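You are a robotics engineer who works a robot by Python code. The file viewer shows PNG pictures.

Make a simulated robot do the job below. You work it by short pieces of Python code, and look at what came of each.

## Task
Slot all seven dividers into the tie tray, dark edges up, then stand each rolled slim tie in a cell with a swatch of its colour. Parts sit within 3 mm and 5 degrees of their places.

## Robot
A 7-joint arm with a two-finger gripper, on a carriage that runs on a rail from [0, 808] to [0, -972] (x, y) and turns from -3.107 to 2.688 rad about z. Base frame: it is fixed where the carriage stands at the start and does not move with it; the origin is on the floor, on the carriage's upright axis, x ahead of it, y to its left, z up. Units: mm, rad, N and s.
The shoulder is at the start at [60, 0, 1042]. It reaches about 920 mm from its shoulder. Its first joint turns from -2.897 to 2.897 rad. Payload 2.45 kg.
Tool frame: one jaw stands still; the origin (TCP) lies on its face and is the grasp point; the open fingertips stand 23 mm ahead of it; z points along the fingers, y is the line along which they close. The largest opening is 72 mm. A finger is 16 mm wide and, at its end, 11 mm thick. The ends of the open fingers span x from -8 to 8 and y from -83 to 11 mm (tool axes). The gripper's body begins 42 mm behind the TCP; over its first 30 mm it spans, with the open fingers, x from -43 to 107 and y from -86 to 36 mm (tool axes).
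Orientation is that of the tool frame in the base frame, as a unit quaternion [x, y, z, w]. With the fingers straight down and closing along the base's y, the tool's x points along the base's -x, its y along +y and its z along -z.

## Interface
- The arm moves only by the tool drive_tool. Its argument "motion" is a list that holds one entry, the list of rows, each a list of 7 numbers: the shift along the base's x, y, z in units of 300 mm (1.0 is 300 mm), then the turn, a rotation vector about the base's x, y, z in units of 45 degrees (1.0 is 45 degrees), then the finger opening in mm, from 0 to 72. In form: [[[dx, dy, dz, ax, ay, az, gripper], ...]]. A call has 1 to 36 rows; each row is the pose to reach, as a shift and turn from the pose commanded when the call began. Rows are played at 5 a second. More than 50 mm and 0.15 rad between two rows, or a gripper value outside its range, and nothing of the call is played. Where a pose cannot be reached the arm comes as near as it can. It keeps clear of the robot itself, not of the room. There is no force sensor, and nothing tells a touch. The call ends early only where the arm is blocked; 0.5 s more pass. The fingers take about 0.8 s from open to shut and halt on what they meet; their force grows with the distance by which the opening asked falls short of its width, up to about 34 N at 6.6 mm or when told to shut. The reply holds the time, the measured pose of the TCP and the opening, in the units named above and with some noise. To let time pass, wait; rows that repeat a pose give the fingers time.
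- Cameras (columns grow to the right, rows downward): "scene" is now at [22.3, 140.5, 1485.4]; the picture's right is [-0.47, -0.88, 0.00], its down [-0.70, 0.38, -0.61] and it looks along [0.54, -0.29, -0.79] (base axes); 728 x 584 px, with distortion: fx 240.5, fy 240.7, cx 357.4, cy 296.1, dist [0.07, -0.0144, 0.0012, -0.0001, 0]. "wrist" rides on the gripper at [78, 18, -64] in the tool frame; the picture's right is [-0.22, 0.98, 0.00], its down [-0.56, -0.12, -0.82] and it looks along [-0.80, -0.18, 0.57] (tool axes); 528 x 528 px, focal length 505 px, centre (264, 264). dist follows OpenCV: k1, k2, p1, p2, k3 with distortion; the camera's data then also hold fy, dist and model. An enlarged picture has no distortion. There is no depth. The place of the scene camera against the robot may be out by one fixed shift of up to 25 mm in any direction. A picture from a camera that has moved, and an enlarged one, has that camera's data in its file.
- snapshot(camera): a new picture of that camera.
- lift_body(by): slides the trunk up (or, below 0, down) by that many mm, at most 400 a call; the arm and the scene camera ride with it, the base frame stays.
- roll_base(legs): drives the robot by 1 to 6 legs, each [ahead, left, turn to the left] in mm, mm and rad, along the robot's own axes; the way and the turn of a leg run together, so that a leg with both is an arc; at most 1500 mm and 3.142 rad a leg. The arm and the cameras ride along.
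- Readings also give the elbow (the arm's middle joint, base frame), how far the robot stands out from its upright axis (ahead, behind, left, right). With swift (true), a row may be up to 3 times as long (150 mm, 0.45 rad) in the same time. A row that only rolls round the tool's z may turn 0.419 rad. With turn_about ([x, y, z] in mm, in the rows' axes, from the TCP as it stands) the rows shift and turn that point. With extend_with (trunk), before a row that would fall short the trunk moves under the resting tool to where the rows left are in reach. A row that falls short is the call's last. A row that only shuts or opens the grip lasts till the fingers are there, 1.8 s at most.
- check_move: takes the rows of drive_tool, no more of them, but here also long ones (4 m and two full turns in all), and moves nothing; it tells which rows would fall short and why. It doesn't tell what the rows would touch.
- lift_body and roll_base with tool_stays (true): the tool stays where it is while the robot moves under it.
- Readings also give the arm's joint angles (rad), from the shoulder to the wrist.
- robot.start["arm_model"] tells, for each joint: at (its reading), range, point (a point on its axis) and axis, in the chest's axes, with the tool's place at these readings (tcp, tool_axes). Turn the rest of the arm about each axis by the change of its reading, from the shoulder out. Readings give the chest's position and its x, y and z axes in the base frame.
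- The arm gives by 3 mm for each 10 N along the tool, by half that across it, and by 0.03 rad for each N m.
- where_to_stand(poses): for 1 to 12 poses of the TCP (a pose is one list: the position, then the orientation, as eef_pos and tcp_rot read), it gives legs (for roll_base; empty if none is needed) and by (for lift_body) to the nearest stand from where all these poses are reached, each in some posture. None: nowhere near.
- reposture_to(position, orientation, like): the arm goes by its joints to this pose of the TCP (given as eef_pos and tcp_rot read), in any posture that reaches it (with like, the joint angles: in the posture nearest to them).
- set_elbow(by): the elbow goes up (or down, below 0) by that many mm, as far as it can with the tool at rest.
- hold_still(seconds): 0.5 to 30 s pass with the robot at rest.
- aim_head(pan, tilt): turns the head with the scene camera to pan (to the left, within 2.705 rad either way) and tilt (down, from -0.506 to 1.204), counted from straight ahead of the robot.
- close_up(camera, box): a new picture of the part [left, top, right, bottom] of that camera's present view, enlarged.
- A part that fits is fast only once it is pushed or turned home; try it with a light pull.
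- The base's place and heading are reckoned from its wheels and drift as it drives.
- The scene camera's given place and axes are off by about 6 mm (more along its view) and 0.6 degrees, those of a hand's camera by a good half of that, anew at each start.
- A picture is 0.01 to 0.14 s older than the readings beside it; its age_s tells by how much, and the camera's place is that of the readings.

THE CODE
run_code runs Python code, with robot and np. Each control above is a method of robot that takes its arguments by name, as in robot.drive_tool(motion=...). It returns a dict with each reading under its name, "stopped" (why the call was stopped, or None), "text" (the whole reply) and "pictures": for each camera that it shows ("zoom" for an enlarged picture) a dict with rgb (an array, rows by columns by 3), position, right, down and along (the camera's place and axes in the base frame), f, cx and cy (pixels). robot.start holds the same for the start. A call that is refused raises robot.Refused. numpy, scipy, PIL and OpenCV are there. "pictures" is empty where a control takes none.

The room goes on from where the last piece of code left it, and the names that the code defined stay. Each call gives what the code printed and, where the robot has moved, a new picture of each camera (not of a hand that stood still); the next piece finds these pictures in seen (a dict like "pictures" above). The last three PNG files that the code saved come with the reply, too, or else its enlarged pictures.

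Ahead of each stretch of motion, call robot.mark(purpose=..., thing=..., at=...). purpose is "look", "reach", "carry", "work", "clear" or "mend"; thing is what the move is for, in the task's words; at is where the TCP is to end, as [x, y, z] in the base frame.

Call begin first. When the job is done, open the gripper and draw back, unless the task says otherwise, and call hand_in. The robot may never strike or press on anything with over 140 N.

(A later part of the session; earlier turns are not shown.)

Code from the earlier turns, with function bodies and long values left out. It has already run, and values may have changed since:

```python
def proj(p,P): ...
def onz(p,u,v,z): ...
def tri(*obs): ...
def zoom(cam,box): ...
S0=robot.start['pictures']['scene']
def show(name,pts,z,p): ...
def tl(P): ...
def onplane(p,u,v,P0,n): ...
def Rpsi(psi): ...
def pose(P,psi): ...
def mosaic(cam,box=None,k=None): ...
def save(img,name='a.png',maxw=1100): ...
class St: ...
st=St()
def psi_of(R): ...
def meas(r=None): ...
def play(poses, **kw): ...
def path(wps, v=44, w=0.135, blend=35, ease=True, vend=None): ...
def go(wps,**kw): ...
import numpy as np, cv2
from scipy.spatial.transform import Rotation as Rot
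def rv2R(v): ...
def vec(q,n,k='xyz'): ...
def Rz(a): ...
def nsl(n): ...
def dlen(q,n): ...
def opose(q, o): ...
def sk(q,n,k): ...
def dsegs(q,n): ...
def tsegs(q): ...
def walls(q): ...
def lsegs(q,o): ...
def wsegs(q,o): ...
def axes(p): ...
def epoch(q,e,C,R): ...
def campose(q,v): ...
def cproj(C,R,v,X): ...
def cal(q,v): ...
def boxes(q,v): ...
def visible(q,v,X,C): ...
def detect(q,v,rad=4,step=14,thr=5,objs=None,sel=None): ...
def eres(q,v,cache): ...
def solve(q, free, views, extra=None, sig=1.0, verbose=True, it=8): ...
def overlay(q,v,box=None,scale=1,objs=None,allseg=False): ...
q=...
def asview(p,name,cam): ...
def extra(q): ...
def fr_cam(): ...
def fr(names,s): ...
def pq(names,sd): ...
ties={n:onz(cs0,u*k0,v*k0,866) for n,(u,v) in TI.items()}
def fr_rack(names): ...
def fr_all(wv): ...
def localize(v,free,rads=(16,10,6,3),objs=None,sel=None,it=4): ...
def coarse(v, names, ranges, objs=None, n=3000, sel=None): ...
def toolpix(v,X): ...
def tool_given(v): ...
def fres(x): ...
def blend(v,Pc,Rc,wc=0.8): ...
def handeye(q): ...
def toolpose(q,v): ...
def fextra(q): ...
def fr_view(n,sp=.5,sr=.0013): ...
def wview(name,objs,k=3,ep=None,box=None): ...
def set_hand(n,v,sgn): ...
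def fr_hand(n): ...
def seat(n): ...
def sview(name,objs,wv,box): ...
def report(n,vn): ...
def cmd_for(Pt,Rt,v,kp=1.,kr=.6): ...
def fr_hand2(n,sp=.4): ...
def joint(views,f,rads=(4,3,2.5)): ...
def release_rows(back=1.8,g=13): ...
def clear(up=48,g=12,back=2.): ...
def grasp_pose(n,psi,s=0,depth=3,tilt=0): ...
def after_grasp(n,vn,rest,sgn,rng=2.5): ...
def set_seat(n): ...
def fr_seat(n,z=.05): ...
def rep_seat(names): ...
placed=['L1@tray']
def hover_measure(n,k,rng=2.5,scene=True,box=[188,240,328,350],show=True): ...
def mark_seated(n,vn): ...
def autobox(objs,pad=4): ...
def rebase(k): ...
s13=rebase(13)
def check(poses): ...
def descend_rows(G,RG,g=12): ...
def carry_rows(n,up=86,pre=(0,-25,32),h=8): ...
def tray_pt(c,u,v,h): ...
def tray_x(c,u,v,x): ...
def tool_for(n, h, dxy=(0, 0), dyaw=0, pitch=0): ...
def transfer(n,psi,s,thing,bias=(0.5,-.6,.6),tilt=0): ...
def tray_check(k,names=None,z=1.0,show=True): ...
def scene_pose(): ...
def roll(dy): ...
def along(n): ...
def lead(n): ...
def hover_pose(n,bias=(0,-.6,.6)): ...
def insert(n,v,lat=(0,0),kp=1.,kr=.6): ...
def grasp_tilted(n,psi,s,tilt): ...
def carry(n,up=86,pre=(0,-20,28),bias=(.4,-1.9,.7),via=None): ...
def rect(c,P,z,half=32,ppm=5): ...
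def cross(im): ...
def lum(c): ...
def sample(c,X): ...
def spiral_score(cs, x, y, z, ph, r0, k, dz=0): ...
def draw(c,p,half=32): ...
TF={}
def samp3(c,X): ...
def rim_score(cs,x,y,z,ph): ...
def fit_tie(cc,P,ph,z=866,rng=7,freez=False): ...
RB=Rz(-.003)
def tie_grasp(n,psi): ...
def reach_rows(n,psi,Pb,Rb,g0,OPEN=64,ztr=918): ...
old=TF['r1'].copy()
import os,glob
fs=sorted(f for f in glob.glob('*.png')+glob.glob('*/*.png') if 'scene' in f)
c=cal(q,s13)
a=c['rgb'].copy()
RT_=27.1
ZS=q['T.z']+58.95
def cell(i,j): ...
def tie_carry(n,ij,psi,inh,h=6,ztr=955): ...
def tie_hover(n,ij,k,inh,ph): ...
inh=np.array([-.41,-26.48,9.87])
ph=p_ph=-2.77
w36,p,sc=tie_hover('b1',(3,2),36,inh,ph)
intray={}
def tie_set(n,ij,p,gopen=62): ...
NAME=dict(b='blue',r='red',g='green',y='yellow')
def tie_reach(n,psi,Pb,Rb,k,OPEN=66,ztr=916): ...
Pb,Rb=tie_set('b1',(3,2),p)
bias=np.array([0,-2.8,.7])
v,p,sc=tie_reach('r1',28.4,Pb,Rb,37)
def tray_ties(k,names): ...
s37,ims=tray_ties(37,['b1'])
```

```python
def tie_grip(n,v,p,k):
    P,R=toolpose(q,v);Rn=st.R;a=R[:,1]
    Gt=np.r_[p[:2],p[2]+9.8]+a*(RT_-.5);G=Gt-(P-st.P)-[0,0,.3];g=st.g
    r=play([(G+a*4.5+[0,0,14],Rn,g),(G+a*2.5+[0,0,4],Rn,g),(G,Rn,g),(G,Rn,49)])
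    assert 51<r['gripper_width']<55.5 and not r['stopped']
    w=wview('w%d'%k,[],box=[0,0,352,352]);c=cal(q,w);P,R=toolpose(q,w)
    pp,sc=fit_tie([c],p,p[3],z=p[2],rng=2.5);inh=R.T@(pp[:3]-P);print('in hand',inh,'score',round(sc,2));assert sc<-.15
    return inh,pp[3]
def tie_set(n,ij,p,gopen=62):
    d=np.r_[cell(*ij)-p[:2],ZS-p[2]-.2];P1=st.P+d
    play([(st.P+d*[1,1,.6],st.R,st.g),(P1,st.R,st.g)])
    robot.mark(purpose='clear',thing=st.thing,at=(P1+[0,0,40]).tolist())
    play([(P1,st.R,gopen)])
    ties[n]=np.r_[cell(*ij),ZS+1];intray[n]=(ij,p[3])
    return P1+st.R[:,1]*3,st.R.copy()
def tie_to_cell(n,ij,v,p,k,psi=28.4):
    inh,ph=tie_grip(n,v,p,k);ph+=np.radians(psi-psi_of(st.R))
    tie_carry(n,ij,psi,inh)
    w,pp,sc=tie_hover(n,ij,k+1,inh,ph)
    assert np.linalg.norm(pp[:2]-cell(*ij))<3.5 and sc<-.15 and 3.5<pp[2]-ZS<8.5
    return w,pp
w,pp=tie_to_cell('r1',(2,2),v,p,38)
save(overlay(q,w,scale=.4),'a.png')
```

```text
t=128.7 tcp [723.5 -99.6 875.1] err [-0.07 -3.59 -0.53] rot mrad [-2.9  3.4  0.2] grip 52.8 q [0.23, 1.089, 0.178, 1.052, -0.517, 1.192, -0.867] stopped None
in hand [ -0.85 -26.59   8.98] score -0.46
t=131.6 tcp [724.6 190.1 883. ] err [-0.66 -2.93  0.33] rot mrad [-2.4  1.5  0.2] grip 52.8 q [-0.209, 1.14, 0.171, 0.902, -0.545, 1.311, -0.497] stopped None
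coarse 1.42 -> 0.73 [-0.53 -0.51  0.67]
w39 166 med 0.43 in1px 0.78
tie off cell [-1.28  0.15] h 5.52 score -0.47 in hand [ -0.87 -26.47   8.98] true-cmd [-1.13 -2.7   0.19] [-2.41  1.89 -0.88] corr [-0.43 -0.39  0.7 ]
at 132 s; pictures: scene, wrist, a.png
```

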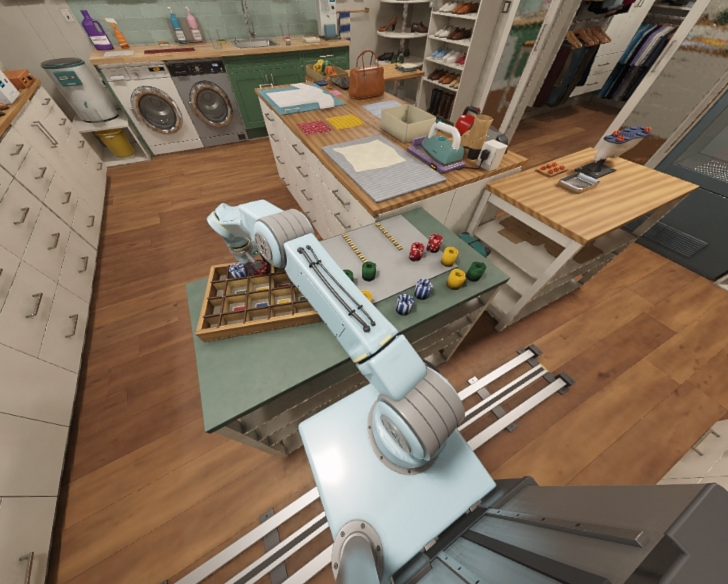

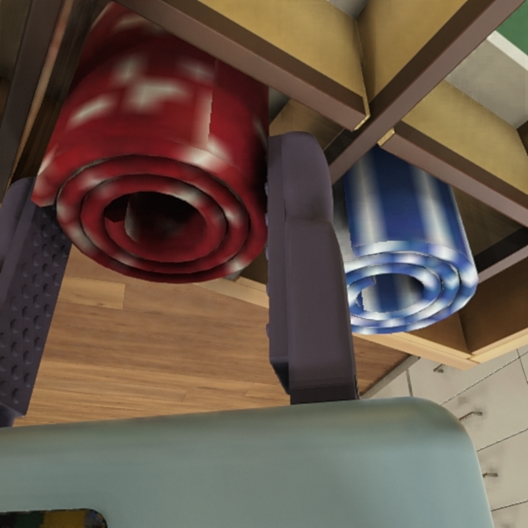

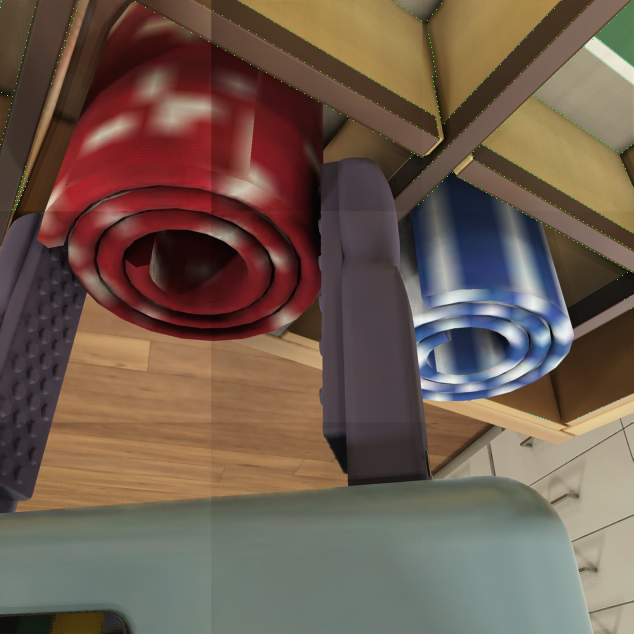

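```python
import io,contextlib
_play=play
def play(poses,**kw):
    with contextlib.redirect_stdout(io.StringIO()) as f: out=_play(poses,**kw)
    s=f.getvalue()
    print(s.split(' rot ')[0],'grip',out['gripper_width'],'q7',out['joint angles'][6]) if not out['stopped'] else print(s)
    assert not out['stopped']
    return out
def tie_grip(n,v,p,k):
    P,R=toolpose(q,v);Rn=st.R;a=R[:,1]
    Gt=np.r_[p[:2],p[2]+10.5]+a*(RT_-.5);G=Gt-(P-st.P);g=st.g
    r=play([(G+a*4.5+[0,0,14],Rn,g),(G+a*2.5+[0,0,4],Rn,g),(G,Rn,g),(G,Rn,49)])
    assert 51<r['gripper_width']<55.5
    w=wview('w%d'%k,[],box=[0,0,352,352]);c=cal(q,w);P,R=toolpose(q,w)
    pp,sc=fit_tie([c],p,p[3],z=p[2],rng=2.5);inh=R.T@(pp[:3]-P);print('in hand',inh,'score',round(sc,2));assert sc<-.15
    return inh,pp[3]
st.k=40;st.cur=('r1',(2,2),pp)
def next_tie(n,ij,psi=28.4):
    m,mij,mp=st.cur;Pb,Rb=tie_set(m,mij,mp);st.cur=None
    v,p,sc=tie_reach(n,psi,Pb,Rb,st.k);st.v=(v,p)
    s,ims=tray_ties(st.k,[m]);save(np.hstack(ims+[cv2.resize(draw(cal(q,v),p),(160,160),interpolation=cv2.INTER_AREA)]),'a.png')
    assert sc<-.2 and np.linalg.norm(p[:2]-TF[n][:2])<3,'tie not where expected'
    w,pp=tie_to_cell(n,ij,v,p,st.k+1);st.k+=3;st.cur=(n,ij,pp)
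bias=np.array([-.4,-2.7,.3])
next_tie('g1',(1,2))
```

```text
t=132.2 tcp [727.6 190.  877.6] err [ 1.06 -2.88  0.64] grip 52.8 q7 -0.501
t=132.8 tcp [728.5 191.2 878. ] err [ 1.96 -1.68  1.04] grip 62.3 q7 -0.503
t=135.7 tcp [535.1 -66.4 901.2] err [-0.05 -3.78  1.7 ] grip 66.0 q7 -0.571
g1 seen minus expected [-0.29  0.53] score -0.46 true-cmd [-0.27 -2.93  0.77]
r1 (2, 2) off centre [ 1.21 -0.69] score -0.19
t=137.3 tcp [537.6 -69.7 875.7] err [ 0.26 -3.11 -0.01] grip 51.7 q7 -0.538
in hand [  0.87 -25.83   9.65] score -0.45
t=140.2 tcp [707.5 120.6 883.2] err [ 0.77 -2.55 -0.54] grip 51.7 q7 -0.496
coarse 3.11 -> 0.86 [-0.58 -1.2  -0.06]
w42 142 med 0.49 in1px 0.83
tie off cell [ 0.17 -0.38] h 5.72 score -0.47 in hand [  0.7  -25.68   9.65] true-cmd [-0.2  -3.15 -0.2 ] [-8.9  -0.6  -1.87] corr [-0.57 -0.78  0.13]
at 140 s; pictures: scene, wrist, a.png
```

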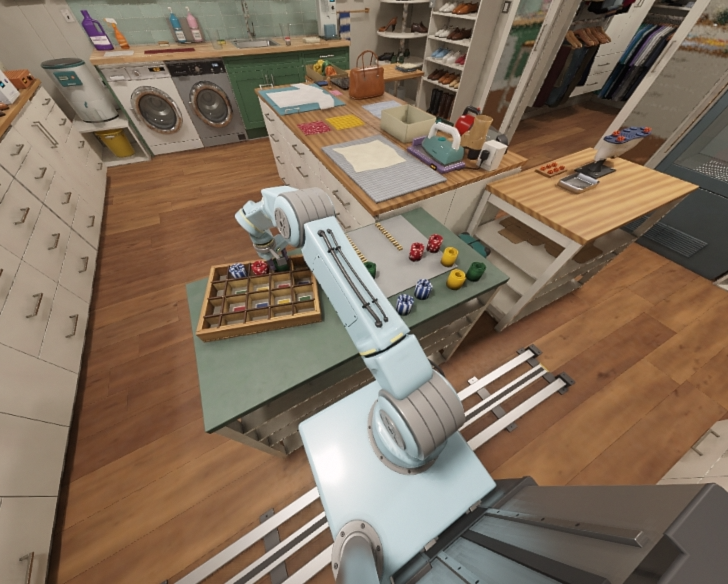

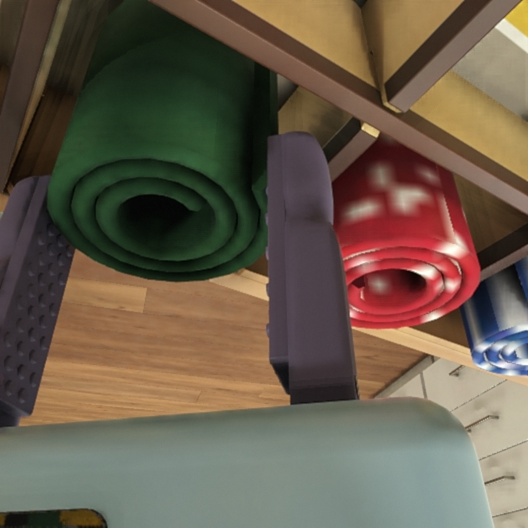

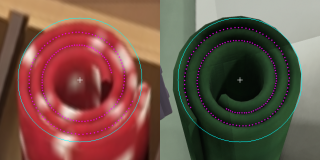

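```python
def tie_set(n,ij,p,gopen=61):
    d=np.r_[.6*(cell(*ij)-p[:2]),ZS-p[2]-.4];P1=st.P+d
    play([(st.P+d*[1,1,.6],st.R,st.g),(P1,st.R,st.g)])
    robot.mark(purpose='clear',thing=st.thing,at=(P1+[0,0,40]).tolist())
    play([(P1,st.R,gopen)])
    ties[n]=np.r_[cell(*ij),ZS+1];intray[n]=(ij,p[3])
    return P1+st.R[:,1]*3,st.R.copy()
def tie_grip(n,v,p,k):
    P,R=toolpose(q,v);Rn=st.R;a=R[:,1]
    Gt=np.r_[p[:2],p[2]+10.5]+a*(RT_-.8);G=Gt-(P-st.P);g=st.g
    r=play([(G+a*4.5+[0,0,14],Rn,g),(G+a*2.5+[0,0,4],Rn,g),(G,Rn,g),(G,Rn,48)])
    assert 50<r['gripper_width']<55.5
    w=wview('w%d'%k,[],box=[0,0,352,352]);c=cal(q,w);P,R=toolpose(q,w)
    pp,sc=fit_tie([c],p,p[3],z=p[2],rng=2.5);inh=R.T@(pp[:3]-P);print('in hand',inh,'score',round(sc,2));assert sc<-.15
    return inh,pp[3]
bias=np.array([0,-2.8,.2])
next_tie('y1',(0,2))
```

```text
t=140.8 tcp [706.8 119.8 877.6] err [ 0.17 -3.58 -0.02] grip 51.7 q7 -0.492
t=141.4 tcp [706.8 119.7 877.7] err [ 0.17 -3.68  0.08] grip 60.7 q7 -0.499
t=144.4 tcp [418.  -74.3 901.2] err [-0.69 -2.68  1.6 ] grip 65.6 q7 -0.487
y1 seen minus expected [-0.26  0.79] score -0.49 true-cmd [-0.3  -2.36  0.31]
g1 (1, 2) off centre [ 0.84 -1.04] score -0.29
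t=146.5 tcp [421.9 -78.8 876.5] err [ 0.46 -2.52  0.42] grip 52.9 q7 -0.454
in hand [  0.63 -26.32  10.29] score -0.46
t=149.4 tcp [684.7  50.4 885.1] err [-0.38 -3.26  0.62] grip 52.9 q7 -0.517
coarse 3.7 -> 1.29 [ 0.43 -0.25  0.24]
w45 129 med 0.55 in1px 0.83
tie off cell [-0.24 -0.02] h 6.89 score -0.48 in hand [  0.74 -26.28  10.29] true-cmd [-0.13 -2.74  0.94] [-5.3  -1.42  2.23] corr [ 0.27 -0.03  0.5 ]
at 149 s; pictures: scene, wrist, a.png
```

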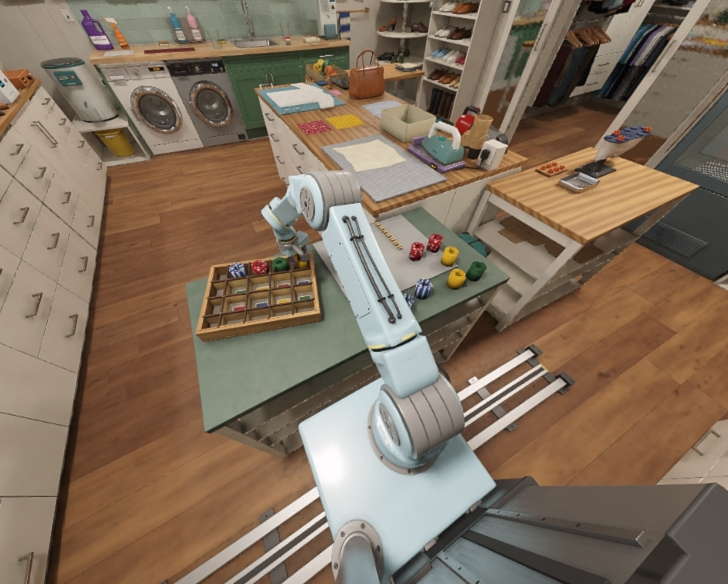

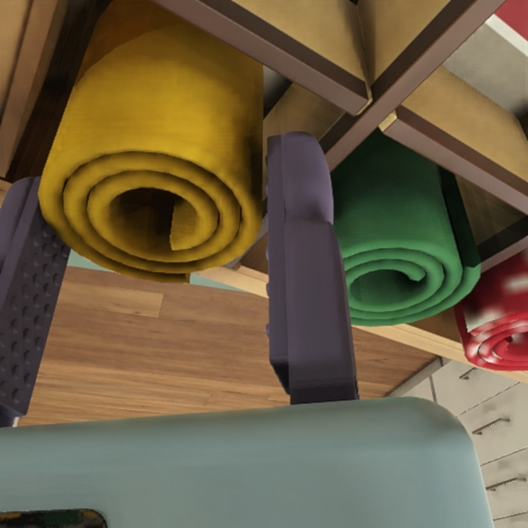

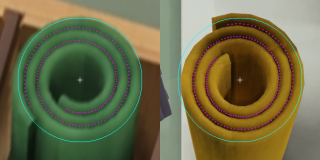

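```python
def tie_set(n,ij,p,gopen=61):
    d=np.r_[.7*(cell(*ij)-p[:2])+.7*st.R[:2,1],ZS-p[2]-.4];P1=st.P+d
    play([(st.P+d*[1,1,.6],st.R,st.g),(P1,st.R,st.g)])
    robot.mark(purpose='clear',thing=st.thing,at=(P1+[0,0,40]).tolist())
    play([(P1,st.R,gopen)])
    ties[n]=np.r_[cell(*ij),ZS+1];intray[n]=(ij,p[3])
    return P1+st.R[:,1]*3,st.R.copy()
next_tie('g2',(3,1))
```

```text
t=150.0 tcp [683.6  51.3 878.9] err [-1.32 -2.99  1.7 ] grip 52.9 q7 -0.508
t=150.8 tcp [685.4  51.6 876.5] err [ 0.48 -2.69 -0.7 ] grip 60.7 q7 -0.506
t=153.4 tcp [ 535.5 -157.   900.2] err [ 0.65 -2.46  0.6 ] grip 66.0 q7 -0.744
g2 seen minus expected [-0.5   0.76] score -0.46 true-cmd [-0.09 -1.89  0.4 ]
y1 (0, 2) off centre [-0.03  0.36] score -0.19
t=155.2 tcp [ 537.6 -162.4  876.5] err [ 0.45 -2.7   0.51] grip 52.6 q7 -0.726
in hand [  0.07 -25.88  10.23] score -0.44
t=158.8 tcp [677.7 280.2 884.4] err [ 0.4  -3.36 -0.02] grip 52.0 q7 -0.286
coarse 2.85 -> 0.77 [-0.56 -1.    0.07]
w48 207 med 0.52 in1px 0.83
tie off cell [-0.72 -1.29] h 5.68 score -0.47 in hand [  0.02 -25.86  10.23] true-cmd [-0.72 -4.07 -0.22] [-4.39  0.06  1.36] corr [-0.67 -0.88  0.09]
at 159 s; pictures: scene, wrist, a.png
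```

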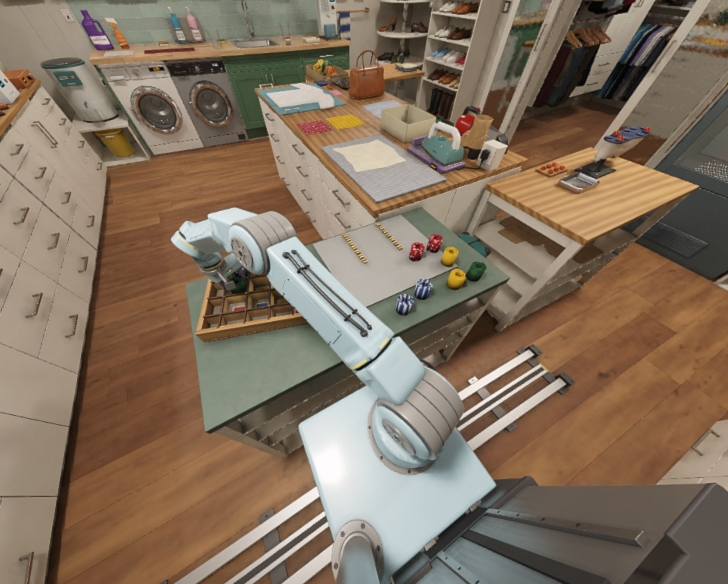

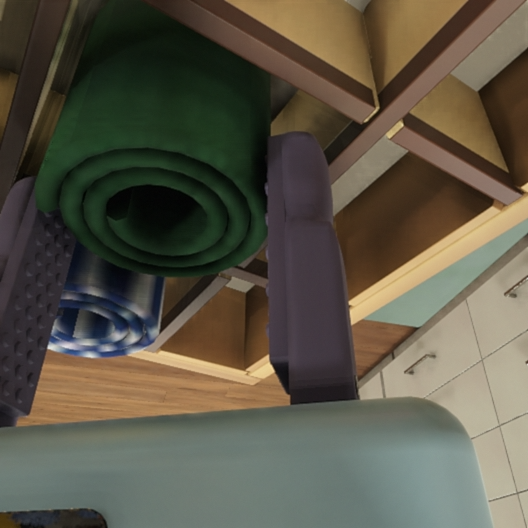

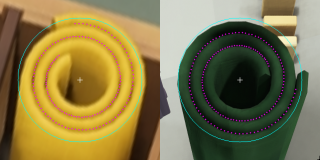

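```python
bias=np.array([-.1,-3.,.2])
next_tie('y2',(2,1))
```

```text
t=159.4 tcp [676.9 281.5 878.6] err [-0.58 -3.58  0.26] grip 52.0 q7 -0.281
t=160.0 tcp [677.  281.5 878.6] err [-0.48 -3.58  0.26] grip 61.3 q7 -0.281
t=164.9 tcp [ 451.3 -473.4  901.1] err [ 0.2  -2.97  1.5 ] grip 65.1 q7 -1.44
y2 seen minus expected [0.28 0.22] score -0.49 true-cmd [-0.17 -2.87  0.48]
g2 (3, 1) off centre [ 0.81 -0.03] score -0.31
t=166.8 tcp [ 453.8 -478.7  876.2] err [-0.32 -3.32  0.25] grip 52.8 q7 -1.431
in hand [  0.71 -26.36   9.89] score -0.46
t=171.6 tcp [656.2 212.1 883.7] err [-0.72 -2.47 -0.38] grip 52.8 q7 -0.248
coarse 3.59 -> 1.18 [-0.01 -1.31  0.36]
w51 196 med 0.49 in1px 0.78
tie off cell [-0.3  -0.55] h 6.06 score -0.49 in hand [  0.88 -26.26   9.89] true-cmd [-0.2  -3.52  0.17] [-3.82  0.12  3.17] corr [-0.01 -1.28  0.51]
at 172 s; pictures: scene, wrist, a.png
```

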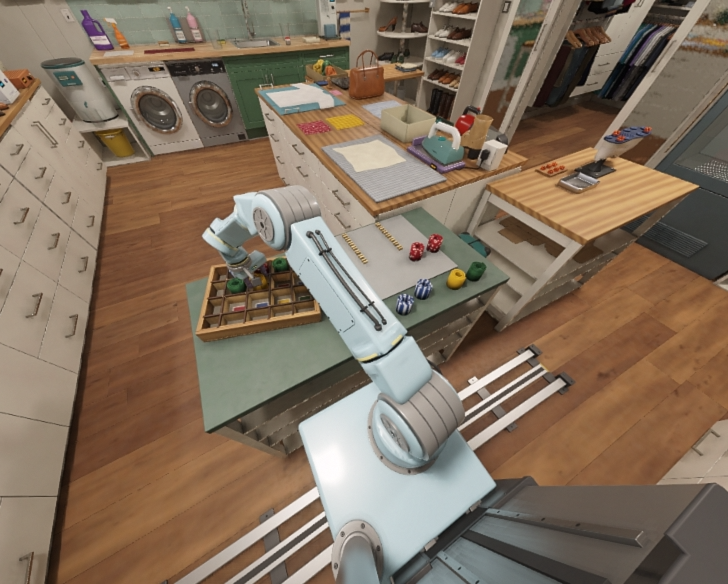

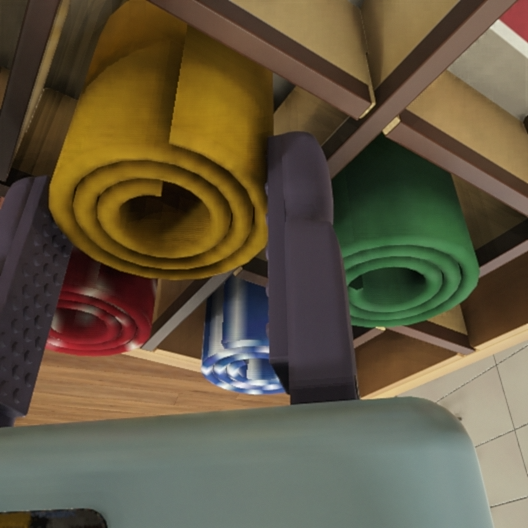

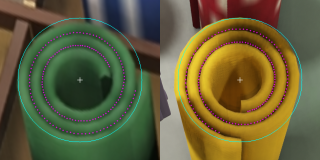

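```python
next_tie('r2',(1,1))
next_tie('b2',(0,1))
```

```text
t=172.4 tcp [657.2 212.4 878.6] err [ 0.4  -3.17  0.98] grip 52.8 q7 -0.243
t=172.9 tcp [657.3 212.3 878.5] err [ 0.5  -3.27  0.88] grip 60.8 q7 -0.243
t=177.0 tcp [ 534.2 -378.7  900.2] err [-0.73 -2.41  0.6 ] grip 66.2 q7 -1.208
r2 seen minus expected [-0.61  0.48] score -0.47 true-cmd [-0.52 -2.59  0.22]
y2 (2, 1) off centre [0.64 0.01] score -0.22
t=178.9 tcp [ 535.8 -384.4  877.2] err [-1.56 -3.11  1.04] grip 52.0 q7 -1.197
in hand [ -0.49 -25.93  10.71] score -0.45
t=182.9 tcp [634.9 141.1 884.9] err [-0.37 -2.61 -0.  ] grip 52.0 q7 -0.248
coarse 3.37 -> 1.04 [-0.41 -0.45 -0.52]
w54 188 med 0.47 in1px 0.78
tie off cell [-0.    0.54] h 4.61 score -0.48 in hand [ -0.69 -26.09  10.71] true-cmd [-0.43 -2.4  -1.32] [-6.06  0.55  6.55] corr [-0.26 -0.28 -0.36]
t=183.6 tcp [635.5 140.6 879.5] err [ 0.56 -3.35 -0.4 ] grip 52.0 q7 -0.244
t=184.2 tcp [635.5 140.6 879.5] err [ 0.56 -3.35 -0.4 ] grip 60.9 q7 -0.244
t=187.7 tcp [ 350.  -189.8  892.2] err [ 1.14 -3.15  0.6 ] grip 65.8 q7 -0.654
b2 seen minus expected [0.77 0.6 ] score -0.42 true-cmd [ 0.41 -2.55  0.46]
r2 (1, 1) off centre [ 0.02 -0.73] score -0.21
t=189.6 tcp [ 351.5 -194.6  868.3] err [-0.25 -3.04  0.4 ] grip 52.3 q7 -0.6
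in hand [  0.7  -26.37  10.07] score -0.4
t=192.9 tcp [614.9  73.5 884.5] err [-0.4  -1.24  0.24] grip 52.3 q7 -0.264
coarse 3.68 -> 1.5 [-0.77 -0.39 -0.07]
w57 152 med 0.54 in1px 0.74
tie off cell [-1.04  0.77] h 5.87 score -0.47 in hand [  0.93 -26.34  10.07] true-cmd [-1.04 -2.12 -0.12] [-8.97  1.74  8.61] corr [-0.78 -0.35  0.19]
at 193 s; pictures: scene, wrist, a.png
```

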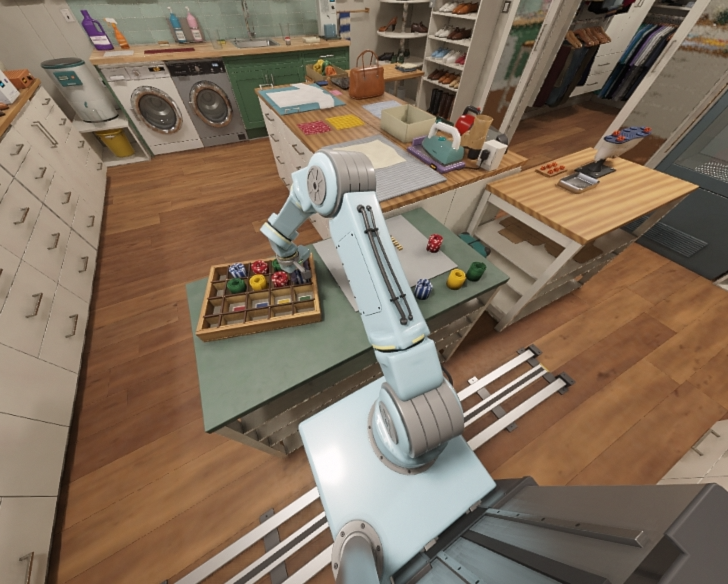

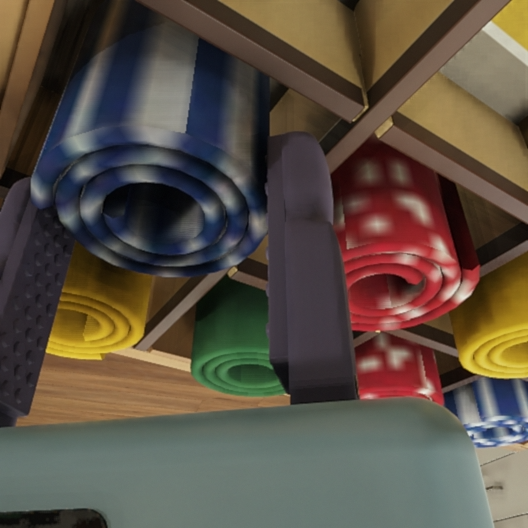

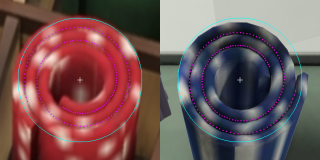

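```python
bias=np.array([-.3,-2.7,0])
next_tie('r3',(3,0))
next_tie('b3',(2,0))
```

```text
t=193.5 tcp [615.   71.8 879. ] err [-0.69 -3.02  1.  ] grip 52.3 q7 -0.239
t=194.1 tcp [614.9  71.7 879.1] err [-0.79 -3.12  1.1 ] grip 61.2 q7 -0.239
t=197.9 tcp [ 540.2 -475.   899. ] err [-0.01 -4.43 -0.8 ] grip 65.2 q7 -1.447
r3 seen minus expected [-0.05  0.77] score -0.47 true-cmd [-0.01 -3.36 -0.77]
b2 (0, 1) off centre [0.33 0.15] score -0.22
t=199.8 tcp [ 542.2 -477.7  877.8] err [-0.35 -3.53  0.64] grip 53.1 q7 -1.44
in hand [  0.65 -26.53  11.15] score -0.46
t=204.9 tcp [606.9 302.7 885.4] err [-0.98 -2.42 -0.14] grip 53.1 q7 -0.003
coarse 3.75 -> 0.88 [-0.62 -1.13 -0.25]
w60 229 med 0.48 in1px 0.82
tie off cell [-0.48 -0.27] h 5.79 score -0.49 in hand [  0.29 -26.88  11.15] true-cmd [-1.34 -2.8  -0.38] [-5.99 -2.27  4.89] corr [-0.61 -0.91 -0.09]
t=205.6 tcp [607.3 302.6 880.9] err [-0.58 -3.33  1.55] grip 53.1 q7 0.014
t=206.2 tcp [607.5 301.4 879.9] err [-0.38 -4.53  0.55] grip 60.8 q7 0.014
t=210.5 tcp [ 373.1 -285.8  892. ] err [-0.51 -1.36  0.59] grip 64.9 q7 -0.85
b3 seen minus expected [0.36 1.24] score -0.4 true-cmd [-0.56 -1.84 -0.02]
r3 (3, 0) off centre [-0.57 -0.81] score -0.27
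t=212.5 tcp [ 376.6 -292.1  868.5] err [-0.3  -3.    0.42] grip 52.8 q7 -0.805
in hand [ -0.45 -27.14  10.43] score -0.39
t=216.7 tcp [585.2 232.1 884.7] err [-0.61 -3.12 -0.12] grip 52.8 q7 0.049
coarse 2.65 -> 1.14 [-0.04 -0.8   0.78]
w63 189 med 0.40 in1px 0.88
tie off cell [-0.02 -0.17] h 7.25 score -0.47 in hand [ -0.49 -27.11  10.43] true-cmd [-0.39 -2.88  1.11] [-5.01 -1.79  4.2 ] corr [-0.04 -0.48  1.05]
at 217 s; pictures: scene, wrist, a.png
```

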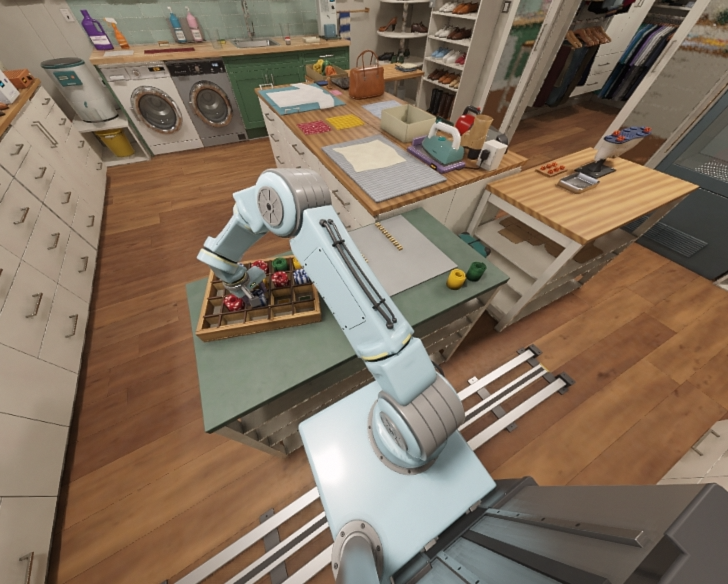

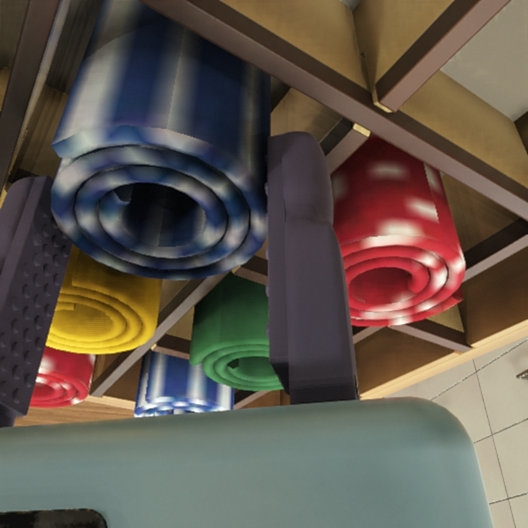

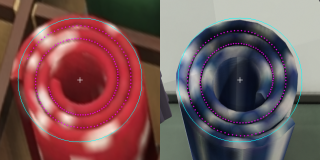

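```python
next_tie('y3',(1,0))
next_tie('g3',(0,0))
```

```text
t=217.3 tcp [584.9 232.6 877.3] err [-0.59 -3.35  0.12] grip 52.8 q7 0.061
t=217.9 tcp [584.9 232.6 877.4] err [-0.59 -3.35  0.22] grip 60.7 q7 0.061
t=222.4 tcp [ 353.5 -421.2  890.6] err [-0.78 -3.41 -1.04] grip 65.9 q7 -1.197
y3 seen minus expected [-0.29 -0.21] score -0.5 true-cmd [-0.54 -3.14 -0.38]
b3 (2, 0) off centre [-1.81 -0.15] score -0.28
t=223.9 tcp [ 356.7 -426.9  869.6] err [-0.16 -4.28  0.94] grip 52.8 q7 -1.169
in hand [ -0.13 -26.31  11.28] score -0.47
t=228.3 tcp [565.5 161.6 885.8] err [-0.19 -3.12  0.13] grip 52.8 q7 0.07
coarse 3.2 -> 1.5 [-0.6  -0.59  0.04]
w66 156 med 0.51 in1px 0.79
tie off cell [-1.03 -0.48] h 5.6 score -0.49 in hand [ -0.08 -26.31  11.28] true-cmd [-1.17 -3.05 -0.48] [-5.53  3.96 -0.39] corr [-0.45 -0.21  0.35]
t=229.0 tcp [565.6 161.5 879. ] err [-0.48 -4.17 -0.67] grip 52.8 q7 0.077
t=229.6 tcp [565.5 161.5 879.1] err [-0.58 -4.17 -0.57] grip 60.7 q7 0.077
t=234.4 tcp [ 351.8 -510.9  892.7] err [ 0.84 -2.75  0.74] grip 65.9 q7 -1.421
g3 seen minus expected [-0.67  0.82] score -0.43 true-cmd [ 0.43 -2.38  0.17]
y3 (1, 0) off centre [-0.3  -0.43] score -0.23
t=236.5 tcp [ 351.9 -515.4  868.4] err [-0.32 -2.71  0.01] grip 52.5 q7 -1.4
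in hand [ -0.55 -26.    10.  ] score -0.42
t=240.9 tcp [543.9  91.8 884.5] err [-0.76 -2.52  0.1 ] grip 52.5 q7 0.047
coarse 3.58 -> 1.39 [-0.22 -0.69 -0.1 ]
w69 128 med 0.50 in1px 0.80
tie off cell [-0.28  0.05] h 6.01 score -0.45 in hand [ -0.72 -26.08  10.  ] true-cmd [-0.77 -2.59 -0.15] [-7.44  0.69  3.83] corr [-0.22 -0.52  0.04]
at 241 s; pictures: scene, wrist, a.png
```

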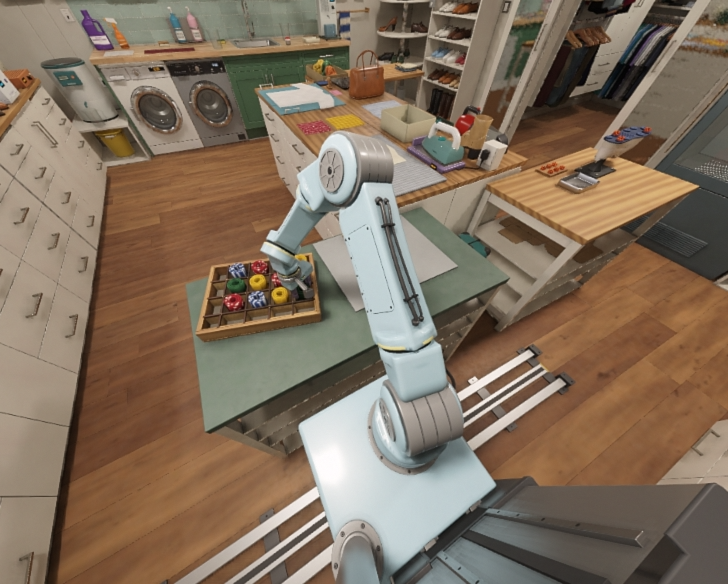

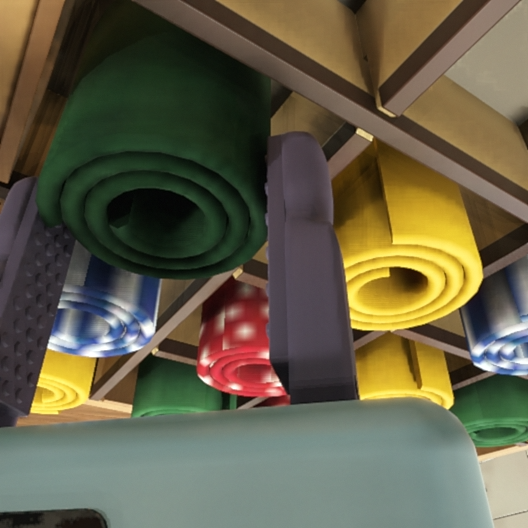

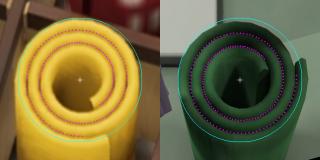

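```python
m,mij,mp=st.cur;Pb,Rb=tie_set(m,mij,mp)
END=np.array([470,-90,1020.])
robot.mark(purpose='clear',thing=st.thing,at=END.tolist())
rows=[(Pb+[0,0,4],Rb,st.g)];P_=st.P;st.P=Pb+[0,0,4]
rows+=path([(np.r_[Pb[:2],935],Rb,st.g),(END,Rb,72)],blend=22);st.P=P_
assert check(rows);r=play(rows)
s70,ims=tray_ties(70,list(intray))
save(np.vstack([np.hstack(ims[:6]),np.hstack(ims[6:])]),'a.png')
s71=tray_check(71,z=1.5,show=False);save(s71['rgb'],'b.png')
```

```text
t=241.6 tcp [545.4  93.3 878.1] err [ 0.88 -1.6   0.11] grip 52.5 q7 0.058
t=242.2 tcp [545.4  93.3 878. ] err [ 0.88 -1.6   0.01] grip 61.0 q7 0.058
t=244.5 tcp [ 470.7  -93.8 1019.9] err [ 0.7 -3.8 -0.1] grip 70.7 q7 -0.602
b1 (3, 2) off centre [ 0.37 -0.29] score -0.19
r1 (2, 2) off centre [ 1.23 -0.73] score -0.18
g1 (1, 2) off centre [ 0.86 -1.09] score -0.29
y1 (0, 2) off centre [0.05 0.26] score -0.19
g2 (3, 1) off centre [ 0.57 -0.05] score -0.31
y2 (2, 1) off centre [ 0.58 -0.15] score -0.22
r2 (1, 1) off centre [-0.03 -0.8 ] score -0.21
b2 (0, 1) off centre [0.43 0.03] score -0.22
r3 (3, 0) off centre [-0.57 -0.89] score -0.26
b3 (2, 0) off centre [-1.91 -0.18] score -0.27
y3 (1, 0) off centre [-0.16 -0.52] score -0.23
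g3 (0, 0) off centre [ 0.54 -0.41] score -0.35
s71 406 med 0.12 | 
L1 off [-0.03 -0.08 -0.22] yaw/roll/pitch mrad [ 0.2  1.1 -1.1]
S1 off [0.18 0.02 0.15] yaw/roll/pitch mrad [ 0.9  0.6 -2.8]
S3 off [-0.07  0.08  0.19] yaw/roll/pitch mrad [ 0.4 -1.5  0.8]
L2 off [-0.03 -0.1  -0.2 ] yaw/roll/pitch mrad [ 0.3  0.6 -0.4]
S2 off [-0.01  0.07  0.55] yaw/roll/pitch mrad [ 0.4  0.1 -2.7]
S4 off [ 0.23 -0.17 -0.41] yaw/roll/pitch mrad [-0.2 -4.9  2.5]
L3 off [ 0.04 -0.52  0.29] yaw/roll/pitch mrad [-0.2  3.4  0.5]
tray moved [-0.   -0.    0.    0.53]
at 244 s; pictures: scene, wrist, a.png, b.png
```

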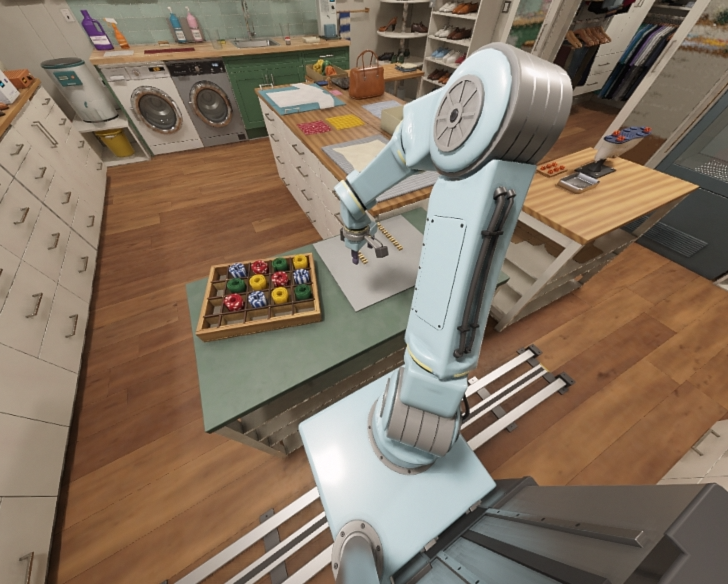

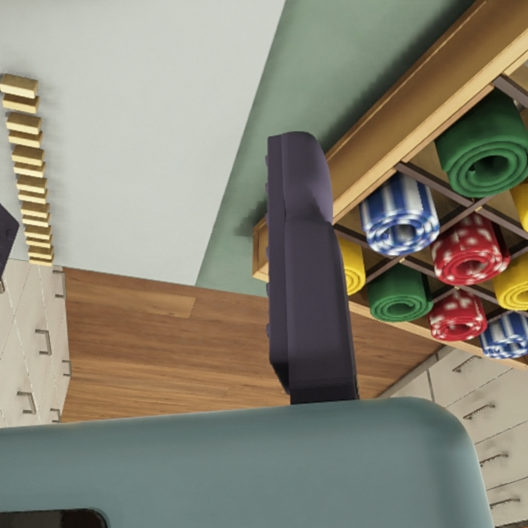

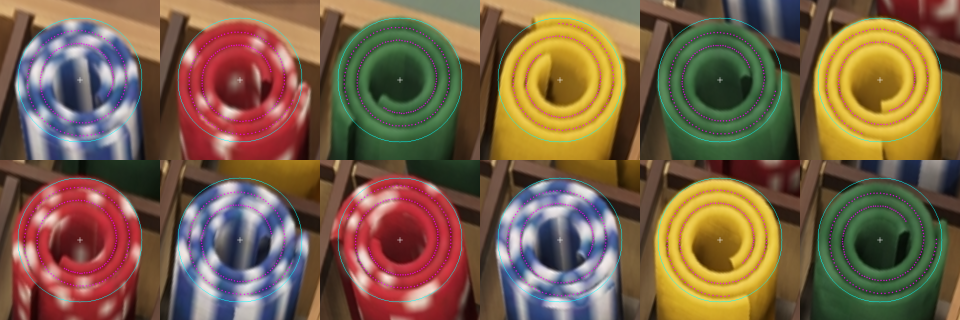

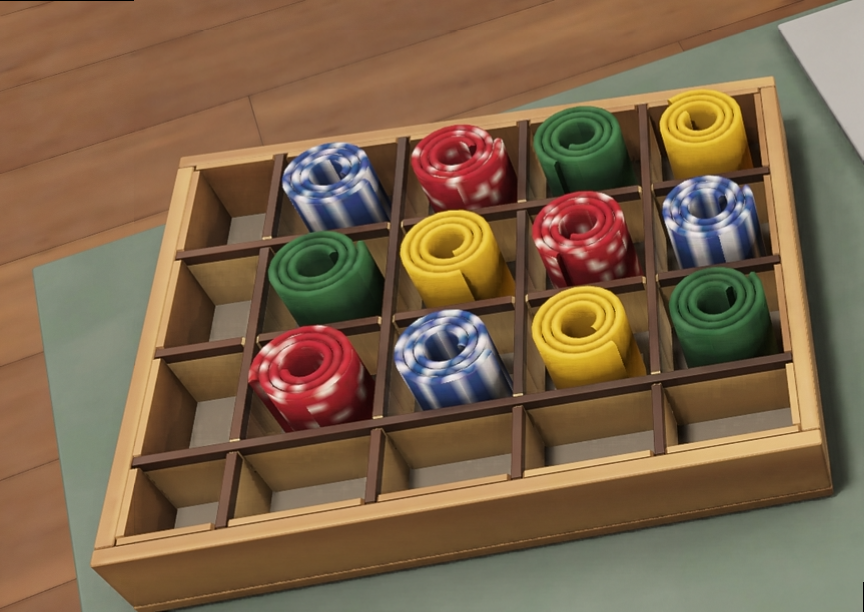

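Request:
hand_in()

```text
Handed in.
```

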